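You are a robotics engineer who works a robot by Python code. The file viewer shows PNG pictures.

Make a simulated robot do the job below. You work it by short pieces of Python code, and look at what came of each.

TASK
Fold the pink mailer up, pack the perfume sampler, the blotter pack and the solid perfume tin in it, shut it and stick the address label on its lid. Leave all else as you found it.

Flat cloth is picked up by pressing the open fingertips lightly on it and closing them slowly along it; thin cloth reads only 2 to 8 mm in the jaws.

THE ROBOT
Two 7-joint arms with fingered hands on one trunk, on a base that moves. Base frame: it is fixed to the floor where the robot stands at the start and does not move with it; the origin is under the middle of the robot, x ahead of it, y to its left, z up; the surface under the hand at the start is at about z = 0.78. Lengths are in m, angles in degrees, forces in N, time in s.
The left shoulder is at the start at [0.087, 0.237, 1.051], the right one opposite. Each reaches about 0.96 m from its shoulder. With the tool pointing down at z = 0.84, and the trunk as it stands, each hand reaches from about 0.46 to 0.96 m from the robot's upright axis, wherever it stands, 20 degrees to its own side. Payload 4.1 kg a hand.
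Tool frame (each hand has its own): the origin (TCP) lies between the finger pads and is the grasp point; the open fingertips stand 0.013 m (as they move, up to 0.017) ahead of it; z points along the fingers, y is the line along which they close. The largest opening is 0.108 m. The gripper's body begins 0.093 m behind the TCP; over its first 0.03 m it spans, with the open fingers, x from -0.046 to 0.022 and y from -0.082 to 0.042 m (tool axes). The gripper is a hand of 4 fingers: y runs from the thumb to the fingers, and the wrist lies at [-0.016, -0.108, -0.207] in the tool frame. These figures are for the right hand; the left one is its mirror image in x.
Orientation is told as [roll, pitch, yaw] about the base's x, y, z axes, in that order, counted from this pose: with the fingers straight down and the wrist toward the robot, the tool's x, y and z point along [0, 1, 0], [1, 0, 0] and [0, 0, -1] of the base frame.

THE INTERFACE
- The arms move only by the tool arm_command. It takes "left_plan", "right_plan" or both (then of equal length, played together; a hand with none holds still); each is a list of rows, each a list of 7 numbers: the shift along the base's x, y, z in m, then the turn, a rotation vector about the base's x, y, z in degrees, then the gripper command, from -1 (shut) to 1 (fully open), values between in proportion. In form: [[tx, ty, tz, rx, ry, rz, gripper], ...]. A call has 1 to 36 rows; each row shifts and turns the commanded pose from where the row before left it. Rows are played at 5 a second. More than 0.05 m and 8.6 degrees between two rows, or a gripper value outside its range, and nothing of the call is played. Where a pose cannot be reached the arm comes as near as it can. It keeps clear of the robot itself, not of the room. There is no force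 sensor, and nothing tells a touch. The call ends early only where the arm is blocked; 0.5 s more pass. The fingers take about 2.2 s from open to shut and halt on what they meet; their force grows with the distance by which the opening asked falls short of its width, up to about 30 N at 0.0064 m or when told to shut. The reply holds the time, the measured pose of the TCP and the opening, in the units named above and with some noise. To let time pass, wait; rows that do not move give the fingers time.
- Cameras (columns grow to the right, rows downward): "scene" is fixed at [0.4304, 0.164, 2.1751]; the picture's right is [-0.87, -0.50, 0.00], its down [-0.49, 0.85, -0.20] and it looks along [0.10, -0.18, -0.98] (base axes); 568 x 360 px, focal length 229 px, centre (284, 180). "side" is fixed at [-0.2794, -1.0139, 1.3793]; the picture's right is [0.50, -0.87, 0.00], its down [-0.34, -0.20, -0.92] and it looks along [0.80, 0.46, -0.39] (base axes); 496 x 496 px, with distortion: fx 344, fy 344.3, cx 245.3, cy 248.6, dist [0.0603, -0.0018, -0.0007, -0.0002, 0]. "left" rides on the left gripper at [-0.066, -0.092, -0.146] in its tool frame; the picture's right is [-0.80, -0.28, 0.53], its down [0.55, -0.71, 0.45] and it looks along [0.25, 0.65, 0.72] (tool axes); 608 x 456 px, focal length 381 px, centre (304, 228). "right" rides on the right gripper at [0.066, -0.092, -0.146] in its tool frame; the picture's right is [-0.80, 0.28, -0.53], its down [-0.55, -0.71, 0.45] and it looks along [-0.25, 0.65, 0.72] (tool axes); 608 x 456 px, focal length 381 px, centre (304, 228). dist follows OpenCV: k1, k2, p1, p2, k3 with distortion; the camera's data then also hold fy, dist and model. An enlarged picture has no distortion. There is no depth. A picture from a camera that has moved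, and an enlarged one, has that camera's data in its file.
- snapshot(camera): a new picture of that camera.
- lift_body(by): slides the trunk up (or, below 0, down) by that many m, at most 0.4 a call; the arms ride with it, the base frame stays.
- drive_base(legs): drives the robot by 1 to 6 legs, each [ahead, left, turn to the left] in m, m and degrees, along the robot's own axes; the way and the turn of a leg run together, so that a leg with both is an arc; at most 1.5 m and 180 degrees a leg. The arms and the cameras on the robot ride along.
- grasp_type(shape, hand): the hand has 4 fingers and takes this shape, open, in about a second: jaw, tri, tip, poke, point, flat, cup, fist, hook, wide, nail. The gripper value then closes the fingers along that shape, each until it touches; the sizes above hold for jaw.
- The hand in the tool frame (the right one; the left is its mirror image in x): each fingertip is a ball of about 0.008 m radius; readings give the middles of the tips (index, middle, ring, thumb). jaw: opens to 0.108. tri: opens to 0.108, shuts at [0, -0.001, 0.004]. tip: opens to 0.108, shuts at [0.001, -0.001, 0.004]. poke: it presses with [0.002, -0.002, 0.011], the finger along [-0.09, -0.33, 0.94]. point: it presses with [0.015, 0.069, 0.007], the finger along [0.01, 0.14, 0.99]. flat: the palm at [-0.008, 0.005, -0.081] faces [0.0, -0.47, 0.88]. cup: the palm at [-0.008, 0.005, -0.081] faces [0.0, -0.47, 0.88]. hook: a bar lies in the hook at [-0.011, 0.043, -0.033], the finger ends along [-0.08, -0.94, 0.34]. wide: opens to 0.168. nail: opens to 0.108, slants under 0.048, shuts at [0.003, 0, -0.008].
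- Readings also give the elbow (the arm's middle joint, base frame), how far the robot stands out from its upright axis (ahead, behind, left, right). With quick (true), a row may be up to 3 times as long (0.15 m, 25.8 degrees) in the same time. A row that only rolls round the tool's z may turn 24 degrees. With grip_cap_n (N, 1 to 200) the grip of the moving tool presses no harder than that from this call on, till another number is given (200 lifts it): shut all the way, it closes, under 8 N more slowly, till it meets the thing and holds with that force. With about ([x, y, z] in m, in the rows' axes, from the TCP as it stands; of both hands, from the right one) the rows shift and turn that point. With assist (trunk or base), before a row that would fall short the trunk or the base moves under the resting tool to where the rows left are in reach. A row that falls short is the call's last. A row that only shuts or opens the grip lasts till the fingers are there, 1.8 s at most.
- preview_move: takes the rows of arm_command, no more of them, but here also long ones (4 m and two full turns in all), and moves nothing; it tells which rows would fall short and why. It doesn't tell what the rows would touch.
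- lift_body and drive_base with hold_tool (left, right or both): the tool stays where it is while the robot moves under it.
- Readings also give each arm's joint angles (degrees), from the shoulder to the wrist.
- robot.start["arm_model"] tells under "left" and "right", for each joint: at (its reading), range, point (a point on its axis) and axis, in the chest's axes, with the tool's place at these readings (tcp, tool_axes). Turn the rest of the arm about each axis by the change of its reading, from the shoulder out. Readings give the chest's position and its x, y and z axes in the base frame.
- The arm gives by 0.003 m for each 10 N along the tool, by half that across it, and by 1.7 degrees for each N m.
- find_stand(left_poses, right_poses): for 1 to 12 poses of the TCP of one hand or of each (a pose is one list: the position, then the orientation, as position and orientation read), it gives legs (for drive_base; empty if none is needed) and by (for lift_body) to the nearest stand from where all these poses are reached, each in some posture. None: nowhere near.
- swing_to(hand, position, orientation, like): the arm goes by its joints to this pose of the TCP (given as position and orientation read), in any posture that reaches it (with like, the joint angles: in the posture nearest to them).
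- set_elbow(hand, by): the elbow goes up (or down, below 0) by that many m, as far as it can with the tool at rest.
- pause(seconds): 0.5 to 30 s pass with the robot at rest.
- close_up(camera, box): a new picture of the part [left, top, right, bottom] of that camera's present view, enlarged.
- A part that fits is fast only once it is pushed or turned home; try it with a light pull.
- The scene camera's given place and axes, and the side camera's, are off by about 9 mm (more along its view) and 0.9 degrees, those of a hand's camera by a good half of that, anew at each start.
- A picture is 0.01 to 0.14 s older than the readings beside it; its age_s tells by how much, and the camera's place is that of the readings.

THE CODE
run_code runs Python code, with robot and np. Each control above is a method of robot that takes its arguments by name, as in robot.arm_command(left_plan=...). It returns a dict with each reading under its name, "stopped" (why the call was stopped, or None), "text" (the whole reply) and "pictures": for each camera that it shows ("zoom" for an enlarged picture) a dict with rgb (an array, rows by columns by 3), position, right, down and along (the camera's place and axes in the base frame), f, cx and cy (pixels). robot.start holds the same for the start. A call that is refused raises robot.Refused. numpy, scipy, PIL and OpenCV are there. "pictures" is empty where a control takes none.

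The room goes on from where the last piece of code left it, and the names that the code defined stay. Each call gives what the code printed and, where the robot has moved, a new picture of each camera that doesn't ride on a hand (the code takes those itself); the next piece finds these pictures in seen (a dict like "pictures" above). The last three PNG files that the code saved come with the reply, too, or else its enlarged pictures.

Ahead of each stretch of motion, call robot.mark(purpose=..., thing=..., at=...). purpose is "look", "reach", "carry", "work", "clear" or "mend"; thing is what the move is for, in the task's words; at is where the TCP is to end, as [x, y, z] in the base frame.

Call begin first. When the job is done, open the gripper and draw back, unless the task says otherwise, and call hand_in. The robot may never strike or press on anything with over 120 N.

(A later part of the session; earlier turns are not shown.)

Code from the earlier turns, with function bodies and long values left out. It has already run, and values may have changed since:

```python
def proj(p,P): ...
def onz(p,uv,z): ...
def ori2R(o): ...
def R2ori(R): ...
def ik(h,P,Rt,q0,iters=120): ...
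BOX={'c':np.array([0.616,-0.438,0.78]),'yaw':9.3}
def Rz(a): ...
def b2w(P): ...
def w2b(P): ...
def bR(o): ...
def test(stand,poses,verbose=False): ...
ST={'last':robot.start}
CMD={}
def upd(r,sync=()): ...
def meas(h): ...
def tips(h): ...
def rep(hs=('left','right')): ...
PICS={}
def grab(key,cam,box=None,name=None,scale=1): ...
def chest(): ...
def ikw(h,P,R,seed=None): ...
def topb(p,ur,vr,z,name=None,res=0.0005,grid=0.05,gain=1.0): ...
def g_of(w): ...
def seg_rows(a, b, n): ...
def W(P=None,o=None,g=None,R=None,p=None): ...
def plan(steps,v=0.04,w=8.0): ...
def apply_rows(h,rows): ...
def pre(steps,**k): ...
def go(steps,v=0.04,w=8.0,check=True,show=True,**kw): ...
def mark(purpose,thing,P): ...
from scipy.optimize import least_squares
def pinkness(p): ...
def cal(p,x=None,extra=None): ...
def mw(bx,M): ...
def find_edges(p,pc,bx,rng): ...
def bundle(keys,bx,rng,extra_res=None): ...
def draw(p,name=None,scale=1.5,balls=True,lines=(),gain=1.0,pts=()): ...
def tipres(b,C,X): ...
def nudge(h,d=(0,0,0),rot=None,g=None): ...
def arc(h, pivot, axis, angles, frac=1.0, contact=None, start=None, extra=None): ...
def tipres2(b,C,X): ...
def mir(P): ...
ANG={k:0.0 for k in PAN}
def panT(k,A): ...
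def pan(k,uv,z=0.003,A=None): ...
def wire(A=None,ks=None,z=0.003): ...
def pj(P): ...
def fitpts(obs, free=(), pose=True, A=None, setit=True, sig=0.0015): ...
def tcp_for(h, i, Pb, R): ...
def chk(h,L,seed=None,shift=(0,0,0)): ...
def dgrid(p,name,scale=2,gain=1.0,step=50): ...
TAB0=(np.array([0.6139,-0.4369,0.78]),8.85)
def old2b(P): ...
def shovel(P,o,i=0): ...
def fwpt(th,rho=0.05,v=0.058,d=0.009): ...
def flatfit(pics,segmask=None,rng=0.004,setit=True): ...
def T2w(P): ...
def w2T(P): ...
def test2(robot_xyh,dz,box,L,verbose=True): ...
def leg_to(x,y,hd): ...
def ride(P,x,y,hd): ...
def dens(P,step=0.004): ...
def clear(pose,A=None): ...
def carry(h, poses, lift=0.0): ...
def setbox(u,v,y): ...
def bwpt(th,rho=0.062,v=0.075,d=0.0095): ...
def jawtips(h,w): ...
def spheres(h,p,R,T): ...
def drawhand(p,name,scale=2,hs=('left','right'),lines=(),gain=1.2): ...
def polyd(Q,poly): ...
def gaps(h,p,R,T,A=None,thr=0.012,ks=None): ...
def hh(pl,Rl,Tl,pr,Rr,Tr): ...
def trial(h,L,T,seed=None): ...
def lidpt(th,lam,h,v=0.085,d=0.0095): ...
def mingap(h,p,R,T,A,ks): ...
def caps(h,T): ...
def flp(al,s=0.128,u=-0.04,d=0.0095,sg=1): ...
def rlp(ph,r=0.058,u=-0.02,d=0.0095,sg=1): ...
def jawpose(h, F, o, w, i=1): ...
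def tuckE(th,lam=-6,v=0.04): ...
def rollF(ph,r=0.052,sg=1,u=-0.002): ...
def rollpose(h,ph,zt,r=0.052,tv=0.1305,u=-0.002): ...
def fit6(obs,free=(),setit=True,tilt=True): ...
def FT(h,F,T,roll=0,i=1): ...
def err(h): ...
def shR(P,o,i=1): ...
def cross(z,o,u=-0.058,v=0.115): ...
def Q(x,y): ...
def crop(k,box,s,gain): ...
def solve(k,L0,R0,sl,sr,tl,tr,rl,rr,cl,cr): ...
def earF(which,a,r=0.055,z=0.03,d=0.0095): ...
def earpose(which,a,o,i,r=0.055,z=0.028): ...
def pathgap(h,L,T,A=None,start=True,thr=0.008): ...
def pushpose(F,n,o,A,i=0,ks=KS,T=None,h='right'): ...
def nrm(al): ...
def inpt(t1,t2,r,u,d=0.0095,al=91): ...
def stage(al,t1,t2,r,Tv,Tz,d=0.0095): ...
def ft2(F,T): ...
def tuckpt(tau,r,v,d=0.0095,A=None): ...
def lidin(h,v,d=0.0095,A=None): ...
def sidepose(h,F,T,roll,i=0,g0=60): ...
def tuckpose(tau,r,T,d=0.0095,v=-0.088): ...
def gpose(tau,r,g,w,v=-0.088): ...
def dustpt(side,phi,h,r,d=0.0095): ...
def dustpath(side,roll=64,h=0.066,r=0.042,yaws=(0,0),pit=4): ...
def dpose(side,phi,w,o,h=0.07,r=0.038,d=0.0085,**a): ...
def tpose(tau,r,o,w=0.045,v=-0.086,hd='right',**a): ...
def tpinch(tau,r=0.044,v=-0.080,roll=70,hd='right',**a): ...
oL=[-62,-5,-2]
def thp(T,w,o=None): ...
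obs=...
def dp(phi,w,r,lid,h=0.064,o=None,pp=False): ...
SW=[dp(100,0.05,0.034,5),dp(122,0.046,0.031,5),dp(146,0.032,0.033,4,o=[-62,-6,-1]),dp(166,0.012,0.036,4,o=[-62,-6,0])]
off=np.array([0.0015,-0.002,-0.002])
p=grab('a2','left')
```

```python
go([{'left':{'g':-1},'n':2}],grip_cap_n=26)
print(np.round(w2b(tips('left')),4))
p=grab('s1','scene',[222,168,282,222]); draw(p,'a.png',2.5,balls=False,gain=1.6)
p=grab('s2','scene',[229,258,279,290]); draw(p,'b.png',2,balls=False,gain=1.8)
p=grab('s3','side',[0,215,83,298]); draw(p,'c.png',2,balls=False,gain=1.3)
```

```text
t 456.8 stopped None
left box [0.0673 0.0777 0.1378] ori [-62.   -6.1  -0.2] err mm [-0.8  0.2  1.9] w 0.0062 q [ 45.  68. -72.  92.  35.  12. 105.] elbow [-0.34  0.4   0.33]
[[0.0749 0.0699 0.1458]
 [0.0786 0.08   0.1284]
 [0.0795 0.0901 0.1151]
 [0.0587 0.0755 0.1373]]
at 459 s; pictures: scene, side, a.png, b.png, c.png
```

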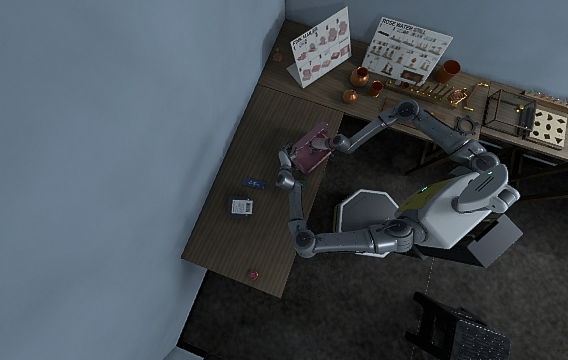

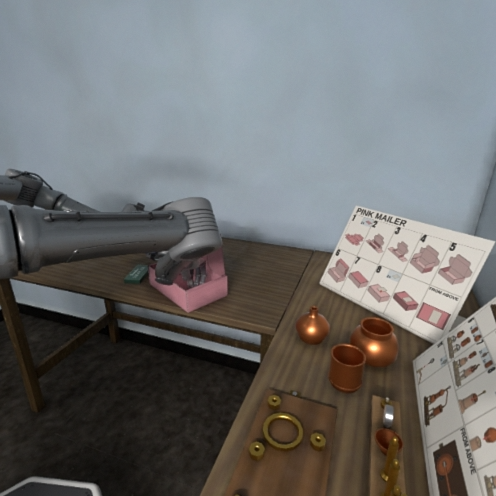

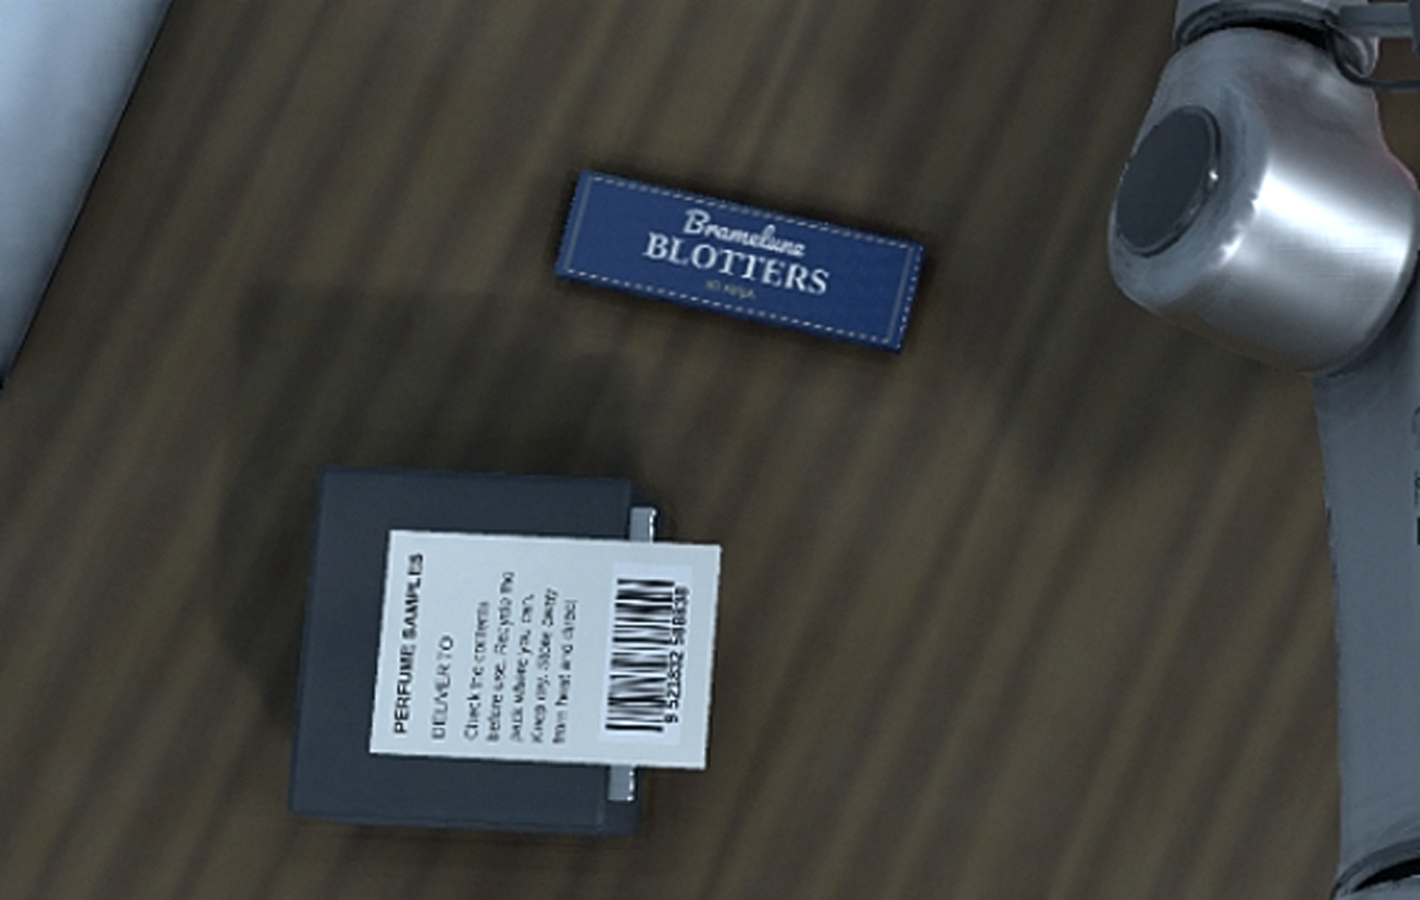

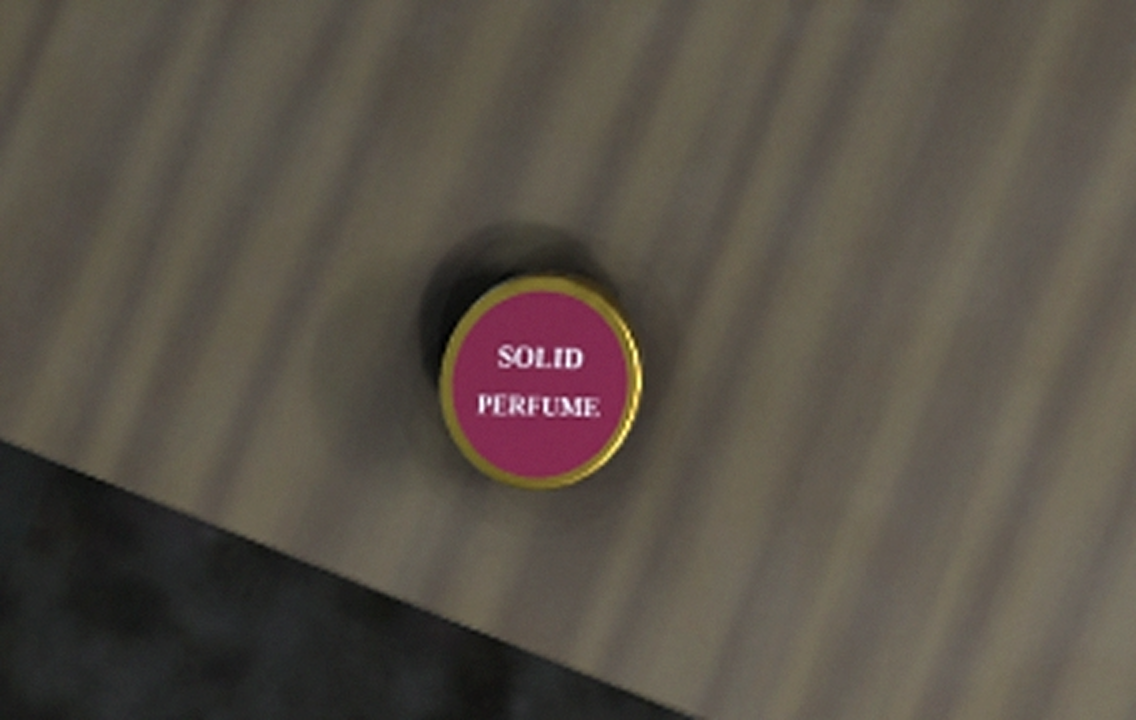

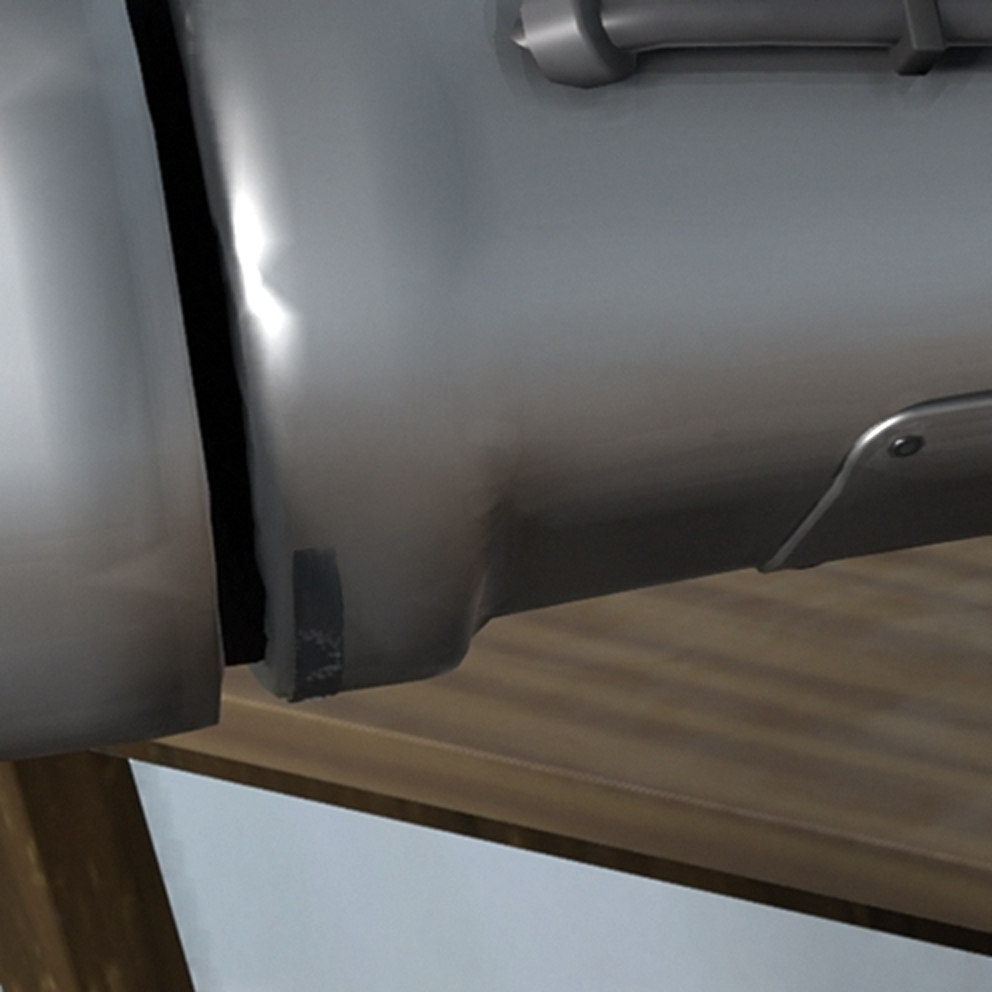

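```python
mark('clear','left dust flap',[0.07,0.15,0.145])
go([{'left':W([0.094,0.078,0.138],[-62,4,0],-1),'n':3},{'left':W([0.086,0.086,0.139],[-62,0,0],g_of(0.030)),'n':3},{'left':W([0.081,0.106,0.140],[-62,-2,0],g_of(0.048)),'n':2},{'left':W([0.079,0.142,0.143],[-60,-2,-2],g_of(0.05)),'n':3}],grip_cap_n=200,show=False)
ANG.update(back=86,lid=5,dustL=88)
# sampler pre-grasp (rough), table frame
def oT(o): return Rz(TAB0[1])@ori2R(o)
SAMP=dict(c=np.array([-0.051,0.349]),yaw=14.6)
Ppre=T2w(SAMP['c'])+[0,0,0.13]; Rpre=oT([0,0,SAMP['yaw']-90])
d=Rz(TAB0[1])@np.array([0.045,-0.04,0])
p0=CMD['right']['p'].copy()
print(w2b(Ppre),R2ori(Rz(-BOX['yaw'])@Rpre),pathgap('left',[([0.045,0.185,0.15],[-42,-3,-20]),(w2b(Ppre),R2ori(Rz(-BOX['yaw'])@Rpre))],jawtips('left',0.07),thr=0.02))
mark('carry','pink mailer',w2b(p0+d)+[0,0,0.01])
go([{'left':W([0.045,0.185,0.15],[-42,-3,-20],g_of(0.065)),'right':{'p':p0+[0,0,0.0095]},'n':3},{'left':{'p':Ppre,'R':Rpre,'g':g_of(0.082)},'right':{'p':p0+[0,0,0.0095]+d}}])
p=grab('a6','scene',[270,105,350,200]); draw(p,'b.png',2.5,lines=wire(ks=['front','sideL']),gain=1.6)
p=grab('a2','left'); draw(p,'a.png',2,gain=1.4)
p=grab('a8','side',[115,200,255,340]); draw(p,'c.png',2,balls=False,gain=1.2)
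```

```text
[-0.0782  0.2066  0.13  ] [  0.       0.     -48.9049] {}
t 467.0 stopped None
left box [-0.0795  0.2062  0.1323] ori [  0.1   0.1 -48.9] err mm [-1.3 -0.4  2.3] w 0.0816 q [  92.   90. -127.  104.  -33.   19.  116.] elbow [-0.39  0.43  0.52]
right box [ 0.0625 -0.038   0.0167] ori [ 0.2 -4.1 29.1] err mm [ 0.  -1.6  5.2] w 0.0001 q [  86.   14. -113.   72.   41.  -29.   86.] elbow [-0.21 -0.36  0.38]
at 470 s; pictures: scene, side, b.png, a.png, c.png
```

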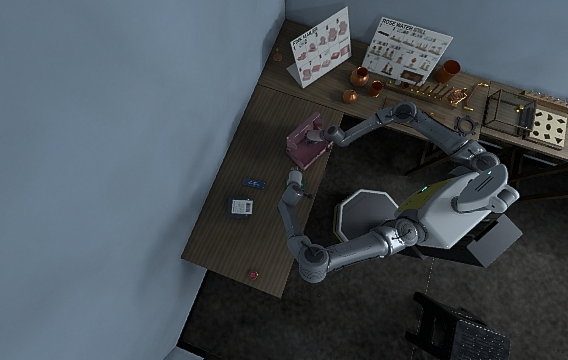

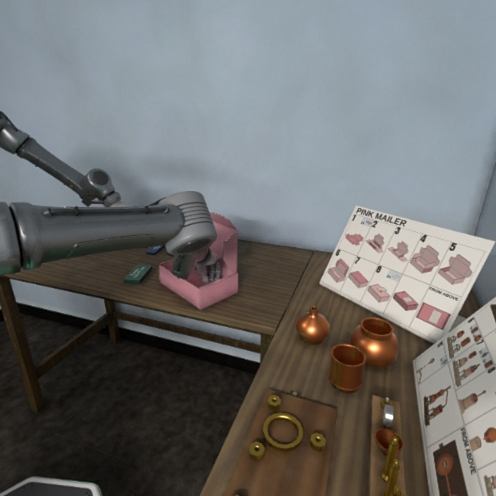

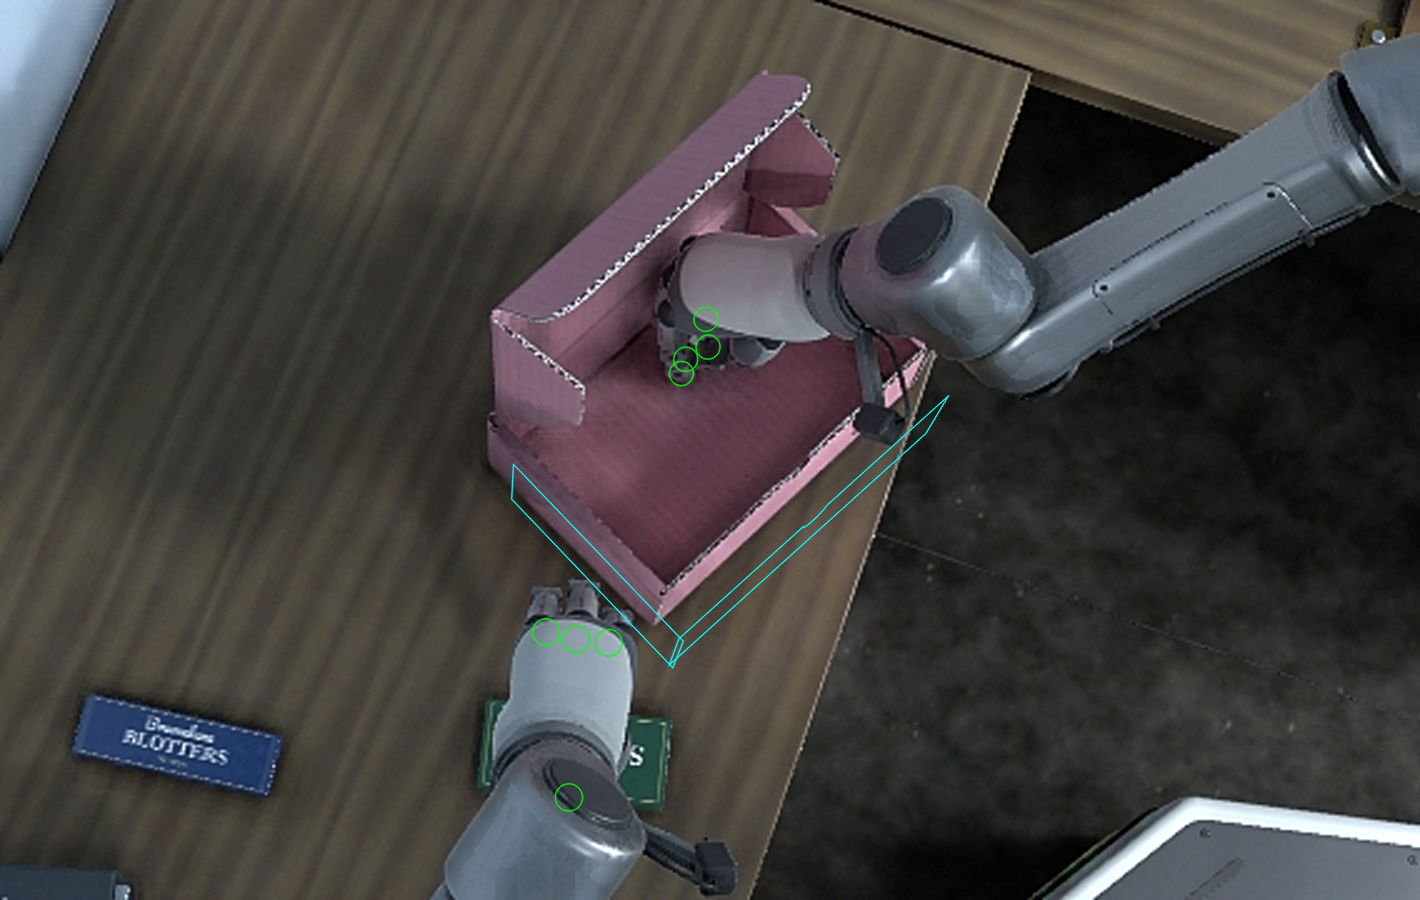

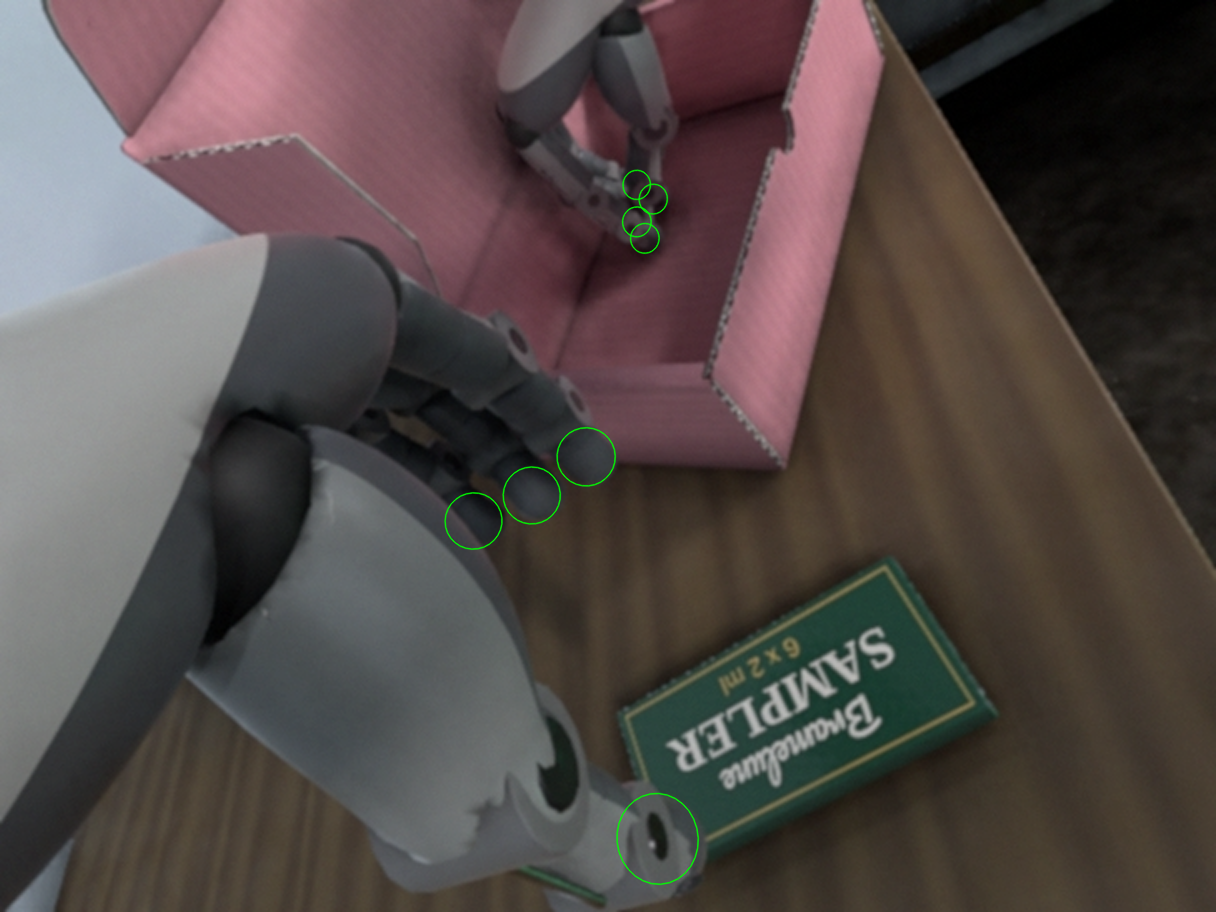

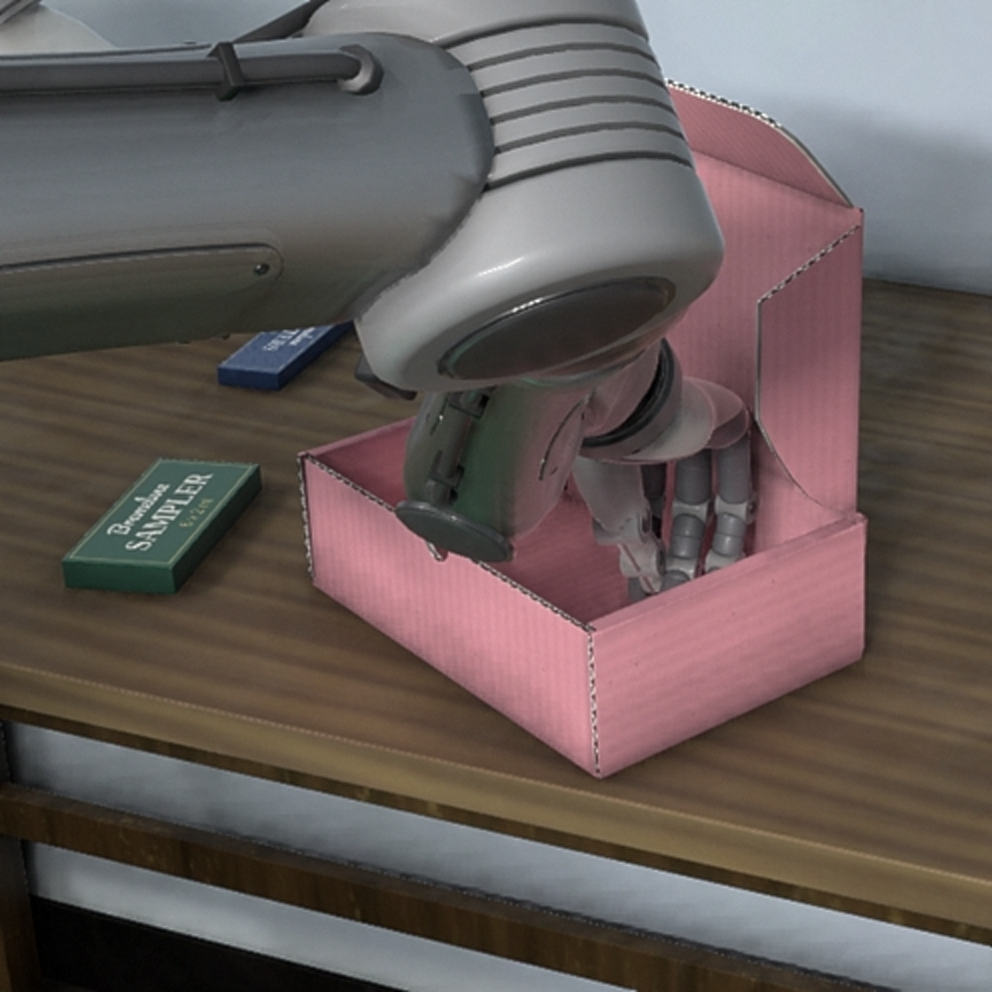

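```python
obs=[('a8','front',(-0.1488,0.119),0.0015,(304,455),2),
('a8','front',(-0.1488,-0.119),0.0015,(592,630),2),
('a8','sideR',(0.0785,-0.1935),0.0,(866,519),2),
('a8','sideR',(0.0785,-0.12),0.0,(864,652),2),
('a8','lid',(0.2993,-0.1112),0.0015,(861,210),2),
('a8','dustR',(0.2705,-0.1732),0.0015,(759,303),2),
('a8','dustR',(0.216,-0.1732),0.0015,(757,421),2),
('a6','front',(-0.1488,0.119),0.0015,(662,594),2.5),
('a6','lid',(0.2993,-0.1112),0.0,(764,72),2.5),
('a6','lid',(0.2993,0.1112),0.0,(492,313),2.5),
('a6','dustL',(0.2705,0.1732),0.0015,(583,388),2.5),
('a6','dustR',(0.2705,-0.1732),0.0015,(838,158),2.5),
('a2','front',(-0.1488,0.119),0.0015,(708,372),2),
('a2','dustL',(0.2705,0.1732),0.0015,(297,139),2),
('a2','dustL',(0.216,0.1732),0.0015,(418,241),2),
('a2','lid',(0.2993,0.1112),0.0,(123,148),2),
('a2','sideL',(-0.0785,0.12),0.0,(785,467),2),
]
BOX['c']=BOX['c']+Rz(BOX['yaw'])@np.array([0.028,-0.008,0])
x=fit6(obs,('back','lid','dustR','dustL','front'),setit=True,tilt=False)
print(w2T(BOX['c']),BOX['yaw']-TAB0[1],np.round([w2T(b2w(c))[:2] for c in [(-0.078,-0.121,0),(-0.078,0.121,0)]],3)); rep()
print(gaps('right',*meas('right'),ST['last']['right_fingertips'],thr=0.025))
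def fititem(ob,x0):
    def pt(x,s): return T2w(x[:2])+Rz(x[2]+TAB0[1])@np.array([s[0]*x[3]/2,s[1]*x[4]/2,0])+[0,0,s[2]*x[5]]
    def res(x):
        out=[]
        for p,s,px,sc in ob:
            pc=cal(PICS[p]); Pw=pt(x,s); d=(Pw-pc['position'])@pc['along']; out+=list((proj(pc,Pw)-np.array(px)/sc)*d/pc['f']/0.001)
        return out
    s=least_squares(res,x0,x_scale=[.001,.001,1,.001,.001,.001]); print(np.round(s.x,4),'rms %.1f'%np.sqrt(np.mean(s.fun**2)),np.round(s.fun,1)); return s.x
IS=fititem([('a2',(-1,-1,1),(891,557),2),('a2',(1,-1,1),(618,713),2),('a2',(-1,1,1),(990,703),2),('a2',(-1,1,0),(998,714),2),
('a8',(-1,1,1),(63,561),2),('a8',(-1,-1,1),(174,566),2),('a8',(1,-1,1),(260,465),2),('a8',(1,1,1),(160,459),2),('a8',(-1,-1,0),(175,594),2),('a8',(-1,1,0),(66,587),2),
('a6',(1,-1,1),(486,701),2.5),('a6',(1,1,1),(478,789),2.5),('a6',(-1,-1,1),(671,720),2.5),('a6',(-1,1,1),(663,809),2.5)],[-0.051,0.349,14,0.12,0.058,0.018])
IB=fititem([('s1',(1,-1,1),(583,170),2.5),('s1',(1,1,1),(556,275),2.5),('s1',(-1,-1,1),(925,244),2.5),('s1',(-1,1,1),(900,352),2.5),
('a8',(-1,1,1),(218,368),2),('a8',(-1,-1,1),(277,373),2),('a8',(-1,-1,0),(277,390),2),('a8',(-1,1,0),(219,385),2)],[0.19,0.43,8,0.13,0.04,0.012])
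```

```text
shift mm [ 5.8 -3.5  0. ] yaw 1.76 roll -0.00 pitch 0.00 {'back': 86.5, 'lid': 1.8, 'dustR': 87.3, 'dustL': 104.0, 'front': 89.7} rms 1.2 max 2.7 at 8
[-0.0481  0.1038  0.    ] -24.73751869674539 [[-0.17   0.027]
 [-0.068  0.246]]
t 467.0 stopped None
left box [-0.1066  0.2211  0.1323] ori [  0.1   0.1 -50.6] err mm [-1.4 -0.4  2.3] w 0.0816 q [  92.   90. -127.  104.  -33.   19.  116.] elbow [-0.41  0.46  0.52]
right box [ 0.0279 -0.0273  0.0167] ori [ 0.2 -4.1 27.4] err mm [-0.  -1.6  5.2] w 0.0001 q [  86.   14. -113.   72.   41.  -29.   86.] elbow [-0.26 -0.34  0.38]
{'floor': 'f0 0', 'back': 'f2 2', 'lid': 'f2 5', 'TABLE': 'f0 3'}
[-0.0511  0.3485 14.9137  0.1194  0.0573  0.0165] rms 1.0 [-0.8  0.1 -0.8  1.7 -0.3  1.6  0.   1.6 -0.1  0.2 -0.8  1.  -0.5  0.  -1.1  0.2  0.6  1.5  0.6  1.6  1.  -0.9 -0.  -1.6  0.4 -0.5  0.4 -1.6]
[0.1903 0.4354 8.5623 0.1293 0.0395 0.0126] rms 0.8 [ 0.1  0.5 -0.1 -0.4 -0.5  0.8 -0.7 -0.8 -1.  -0.2  0.   0.4  1.2  1.8 -0.2  1.1]
at 470 s; pictures: none, as the robot has not moved
```

```python
pc=cal(PICS['s2'])
for z in (0.015,0.02):
    E=np.array([onz(pc,np.array(px)/2,0.78+z) for px in [(441,385),(641,377),(546,274),(537,488),(470,309),(613,305),(609,455),(468,457)]])
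    A_=np.c_[2*E[:,0],2*E[:,1],np.ones(len(E))]; s=np.linalg.lstsq(A_,(E[:,:2]**2).sum(1),rcond=None)[0]; print(z,s[:2],2*np.sqrt(s[2]+s[0]**2+s[1]**2))
ANG.update(tuck=43)
def itemW(I,z): return T2w(I[:2])+[0,0,z], oT([0,0,I[2]-90])
CS=[([-0.107,0.221,0.07],[0,0,-50]),([-0.085,0.17,0.108],[0,0,-35]),([-0.06,0.09,0.108],[0,0,-12]),([-0.025,0.035,0.104],[0,0,0]),([-0.008,0.022,0.08],[0,0,0]),([-0.006,0.02,0.018],[0,0,0])]
print(pathgap('left',CS,jawtips('left',0.057),start=False,thr=0.02))
print(gaps('left',b2w(CS[-1][0]),bR(CS[-1][1]),jawtips('left',0.072),thr=0.03))
q=ST['last']['left_joint angles']
for P,o in CS:
    q,ep,er,mg=ikw('left',b2w(P),bR(o),q); print(np.round(q).astype(int),round(mg),ep>0.002)
RX=[([0.02,-0.029,0.03],[0,-5,27]),([-0.015,-0.04,0.075],[0,-7,27]),([-0.04,-0.07,0.115],[0,-9,25]),([-0.09,-0.25,0.18],[8,-12,15])]
print(pathgap('right',RX,jawtips('right',0),thr=0.02))
```

```text
0.015 [0.4642 0.4719] 0.05006770494873706
0.02 [0.4641 0.4708] 0.0498849503776196
{'sideL': (20.0, 'f0', 1, 0.33), 'spineL': (19.0, 'f0', 1, 0.5), 'inL': (19.0, 'f0', 1, 0.5), 'dustL': (4.0, 'f2', 2, 0.5), 'front': (8.0, 'th', 4, 0.67), 'floor': (3.0, 'f0', 4, 1.0), 'TABLE': (6.0, 'f0', 4, 1.0), 'back': (19.0, 'f1', 4, 1.0)}
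{'floor': 'f0 3', 'front': 'th 5', 'back': 'f1 16', 'lid': 'f1 23', 'TABLE': 'f0 6'}
[  65   87 -100   98  -47   20  125] 46 False
[  77   85 -108  121   42  -24   56] 23 False
[ 55  69 -73 123  36 -62  75] 21 False
[ 59  56 -73 115  35 -75  86] 29 False
[ 58  52 -73 109  33 -73  85] 35 False
[ 50  47 -70 103  26 -71  81] 41 False
{'floor': (-0.0, 'th', 0, 0.17), 'back': (1.0, 'f2', 0, 0.17), 'lid': (5.0, 'f2', 0, 0.17), 'TABLE': (3.0, 'th', 0, 0.17)}
at 470 s; pictures: none, as the robot has not moved
```

```python
Pg,Rg=itemW(IS,0.0135)
Pg=Pg+Rz(BOX['yaw'])@np.array([0.001,0.0003,0])
mark('reach','perfume sampler',w2b(Pg))
go([{'right':W(*RX[0]),'left':{'p':Pg+[0,0,0.09],'R':Rg,'g':g_of(0.078)},'n':2},{'right':W(*RX[1]),'left':{'p':Pg+[0,0,0.055]},'n':2},{'right':W(*RX[2]),'left':{'p':Pg+[0,0,0.03]},'n':2},{'right':W(*RX[3],g_of(0.05)),'left':{'p':Pg+[0,0,0.001]},'n':5}])
print(np.round(np.array([w2T(t) for t in tips('left')]),4))
def itemwire(I):
    c=T2w(I[:2]); R=Rz(I[2]+TAB0[1]); return [[c+R@np.array([a*I[3]/2,b*I[4]/2,I[5]]) for a,b in [(1,1),(1,-1),(-1,-1),(-1,1),(1,1)]]]
p=grab('a2','left'); draw(p,'a.png',1.5,lines=itemwire(IS),gain=1.4)
p=grab('a8','side',[115,200,255,340]); draw(p,'c.png',2,lines=wire(ks=['lid','tuck','dustL','dustR','front','sideR'])+itemwire(IS),gain=1.2)
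p=grab('a6','scene',[270,105,350,200]); draw(p,'b.png',2,lines=wire(ks=['front','sideL','sideR','dustL','tuck']),gain=1.6)
```

```text
t 474.1 stopped None
left box [-0.105   0.2213  0.0156] ori [ -0.1   0.3 -50.2] err mm [-0.8  0.   1.1] w 0.0782 q [  66.   82. -111.   98.  -23.   10.  100.] elbow [-0.38  0.45  0.44]
right box [-0.0934 -0.2532  0.1805] ori [  8.  -12.1  15.1] err mm [-3.4 -3.2  0.5] w 0.0483 q [  86.   63. -105.  124.   18.  -41.  102.] elbow [-0.38 -0.61  0.48]
[[-0.0479  0.3013  0.0117]
 [-0.0288  0.306   0.0113]
 [-0.0119  0.3105  0.015 ]
 [-0.0581  0.3944  0.0123]]
at 474 s; pictures: scene, side, a.png, c.png, b.png
```

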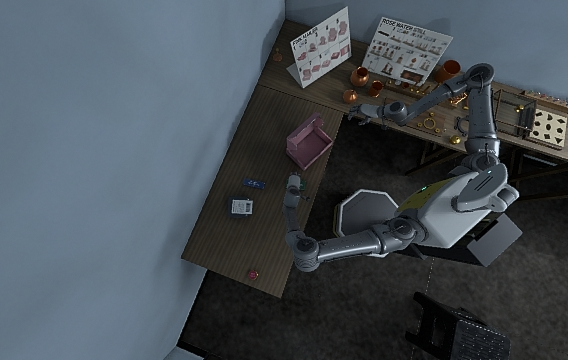

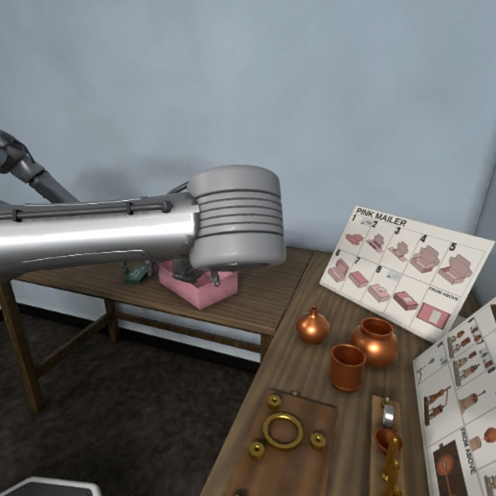

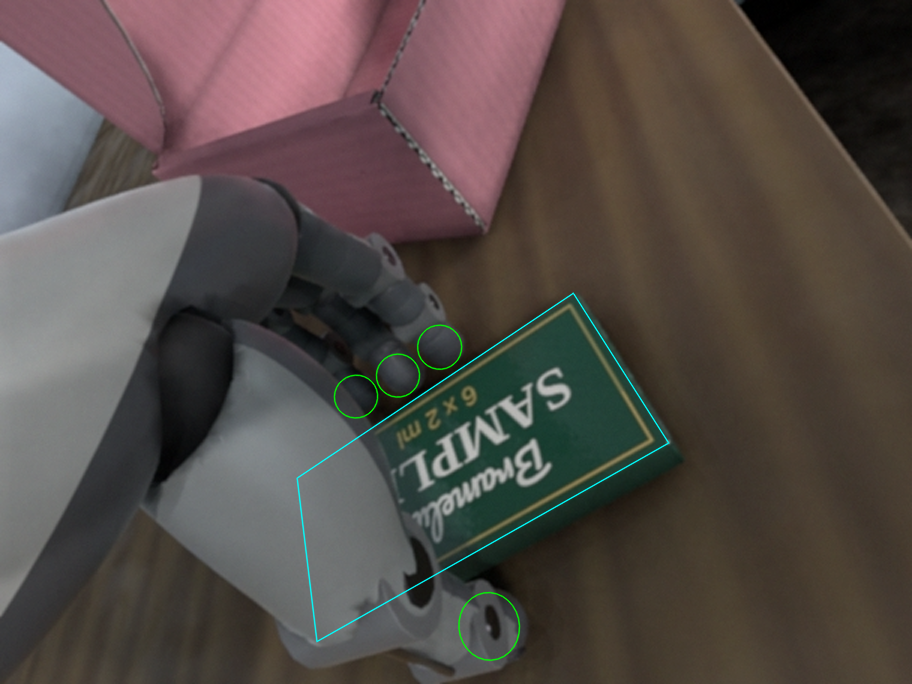

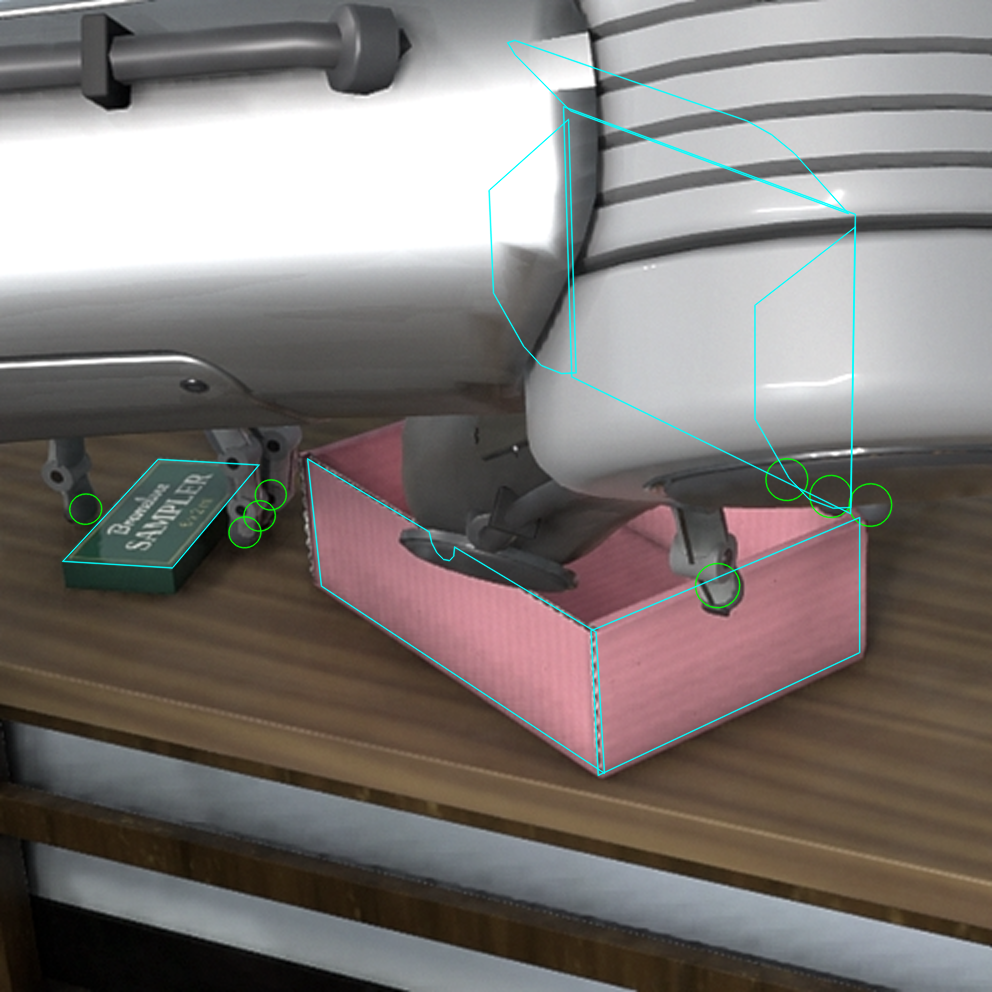

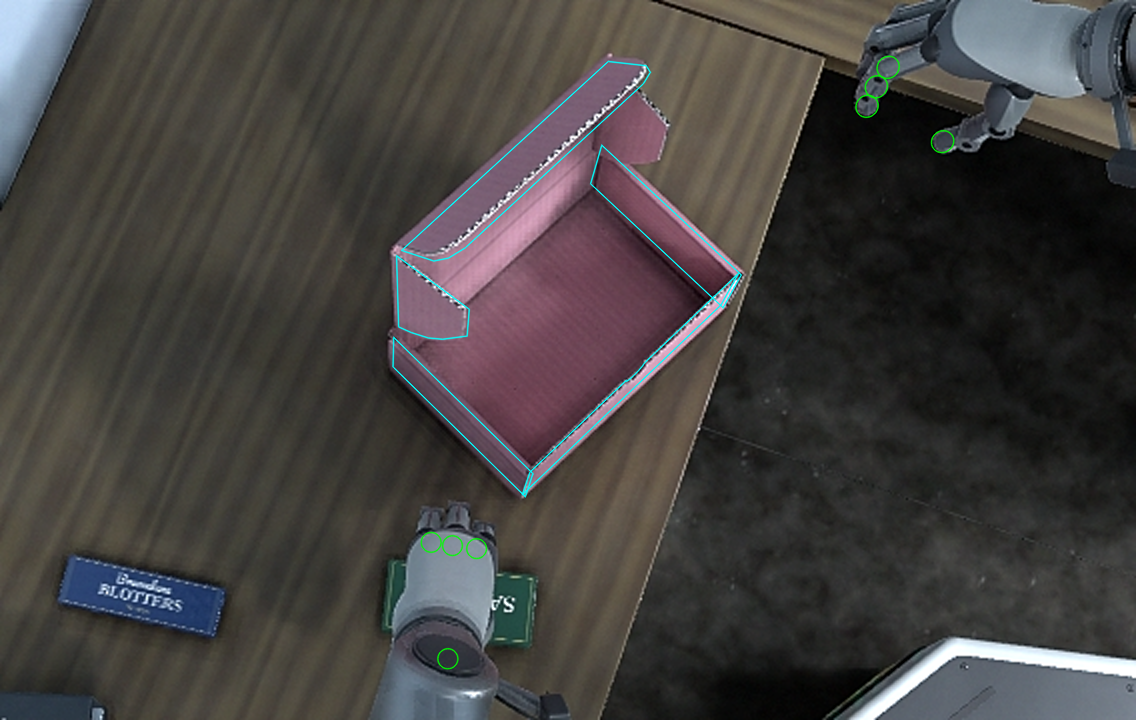

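```python
mark('reach','perfume sampler',w2b(Pg))
go([{'left':{'p':Pg,'g':g_of(0.06)},'n':2},{'left':{'g':-1},'n':2}],grip_cap_n=12)
print(np.round(np.array([w2T(t) for t in tips('left')]),4)); zg=w2b(meas('left')[0])[2]
mark('carry','perfume sampler',[0,0.02,0.018])
go([{'left':{'p':Pg+[0,0,0.012]},'n':1},{'left':W([-0.104,0.218,0.065],[0,0,-48])}])
p=grab('a2','left'); draw(p,'a.png',1.5,gain=1.4)
p=grab('a8','side',[100,220,200,320]); draw(p,'c.png',1.5,gain=1.2)
```

```text
t 477.6 stopped None
left box [-0.1045  0.2212  0.0151] ori [ -0.2   0.2 -50.2] err mm [-0.4 -0.   1.6] w 0.051 q [  66.   82. -111.   98.  -23.   10.  100.] elbow [-0.38  0.45  0.44]
[[-0.0506  0.3139  0.0108]
 [-0.032   0.3191  0.0111]
 [-0.015   0.3239  0.014 ]
 [-0.0565  0.3833  0.0117]]
t 479.2 stopped None
left box [-0.1026  0.2195  0.0677] ori [ -0.2   0.  -47.8] err mm [1.4 1.5 2.7] w 0.0515 q [  79.   86. -121.  102.  -26.   11.  109.] elbow [-0.39  0.46  0.48]
at 479 s; pictures: scene, side, a.png, c.png
```

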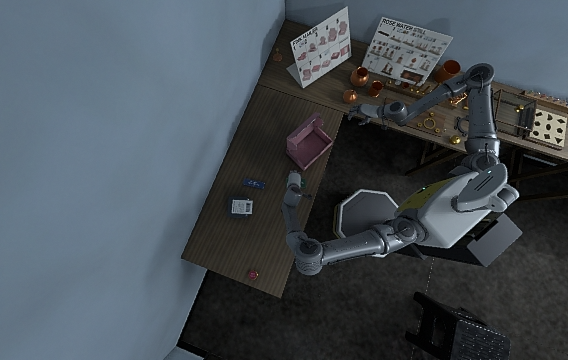

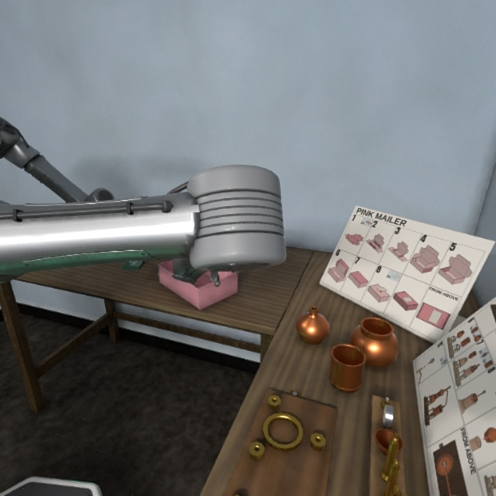

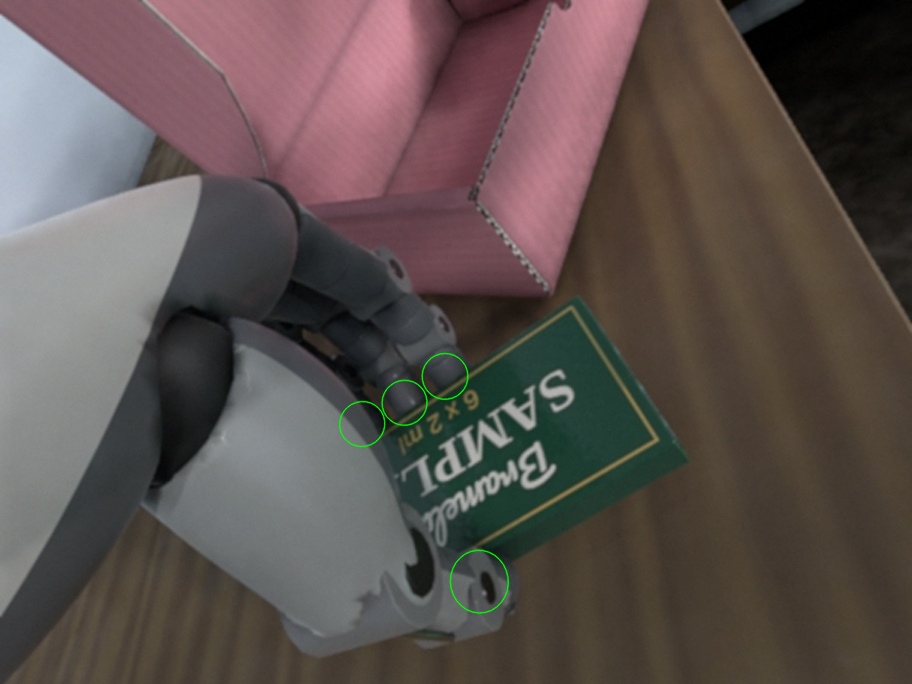

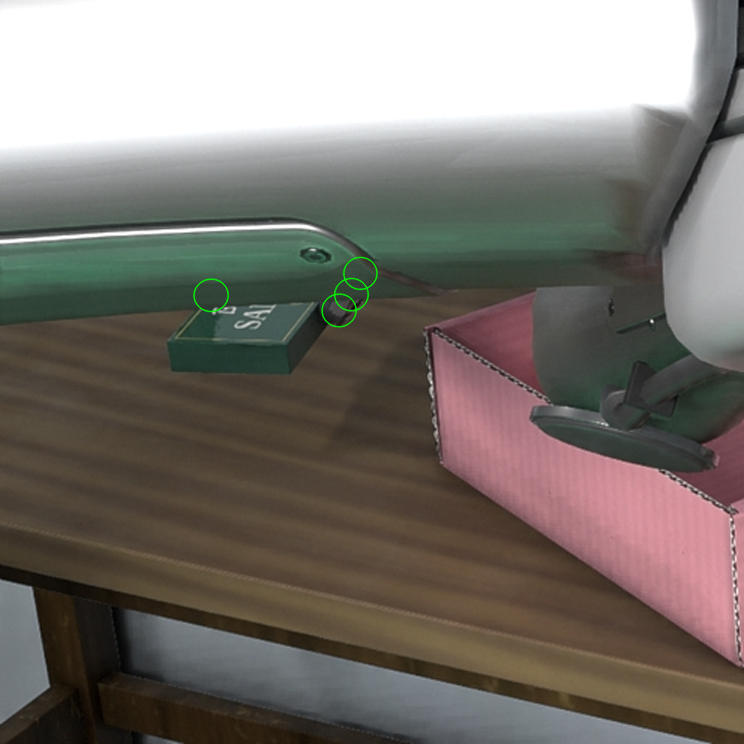

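```python
CS=[([-0.098,0.175,0.108],[0,0,-35]),([-0.08,0.088,0.11],[0,0,-14]),([-0.042,0.032,0.106],[0,0,-2]),([-0.007,0.02,0.085],[0,0,0]),([0.0,0.02,0.04],[0,0,0])]
print(pathgap('left',CS,jawtips('left',0.052),thr=0.02))
go([{'left':W(P,o)} for P,o in CS]+[{'left':W([0,0.02,0.0175],[0,0,0]),'v':0.009}])
p=grab('a2','left'); draw(p,'a.png',1.5,lines=wire(ks=['floor','front']),gain=1.6)
p=grab('a6','scene',[275,105,345,175]); draw(p,'b.png',2,lines=wire(ks=['front','sideL','sideR']),gain=1.6)
```

```text
{'spineL': (20.0, 'f0', 1, 0.5), 'inL': (20.0, 'f0', 1, 0.5), 'front': (16.0, 'th', 4, 1.0), 'lid': (16.0, 'f1', 4, 1.0), 'back': (16.0, 'f1', 4, 1.0)}
t 483.3 stopped None
left box [0.0008 0.0206 0.0182] ori [-0.1  0.1 -0. ] err mm [0.8 0.6 0.7] w 0.0509 q [  85.   49. -121.  103.   29.  -48.  118.] elbow [-0.23  0.28  0.44]
at 483 s; pictures: scene, side, a.png, b.png
```

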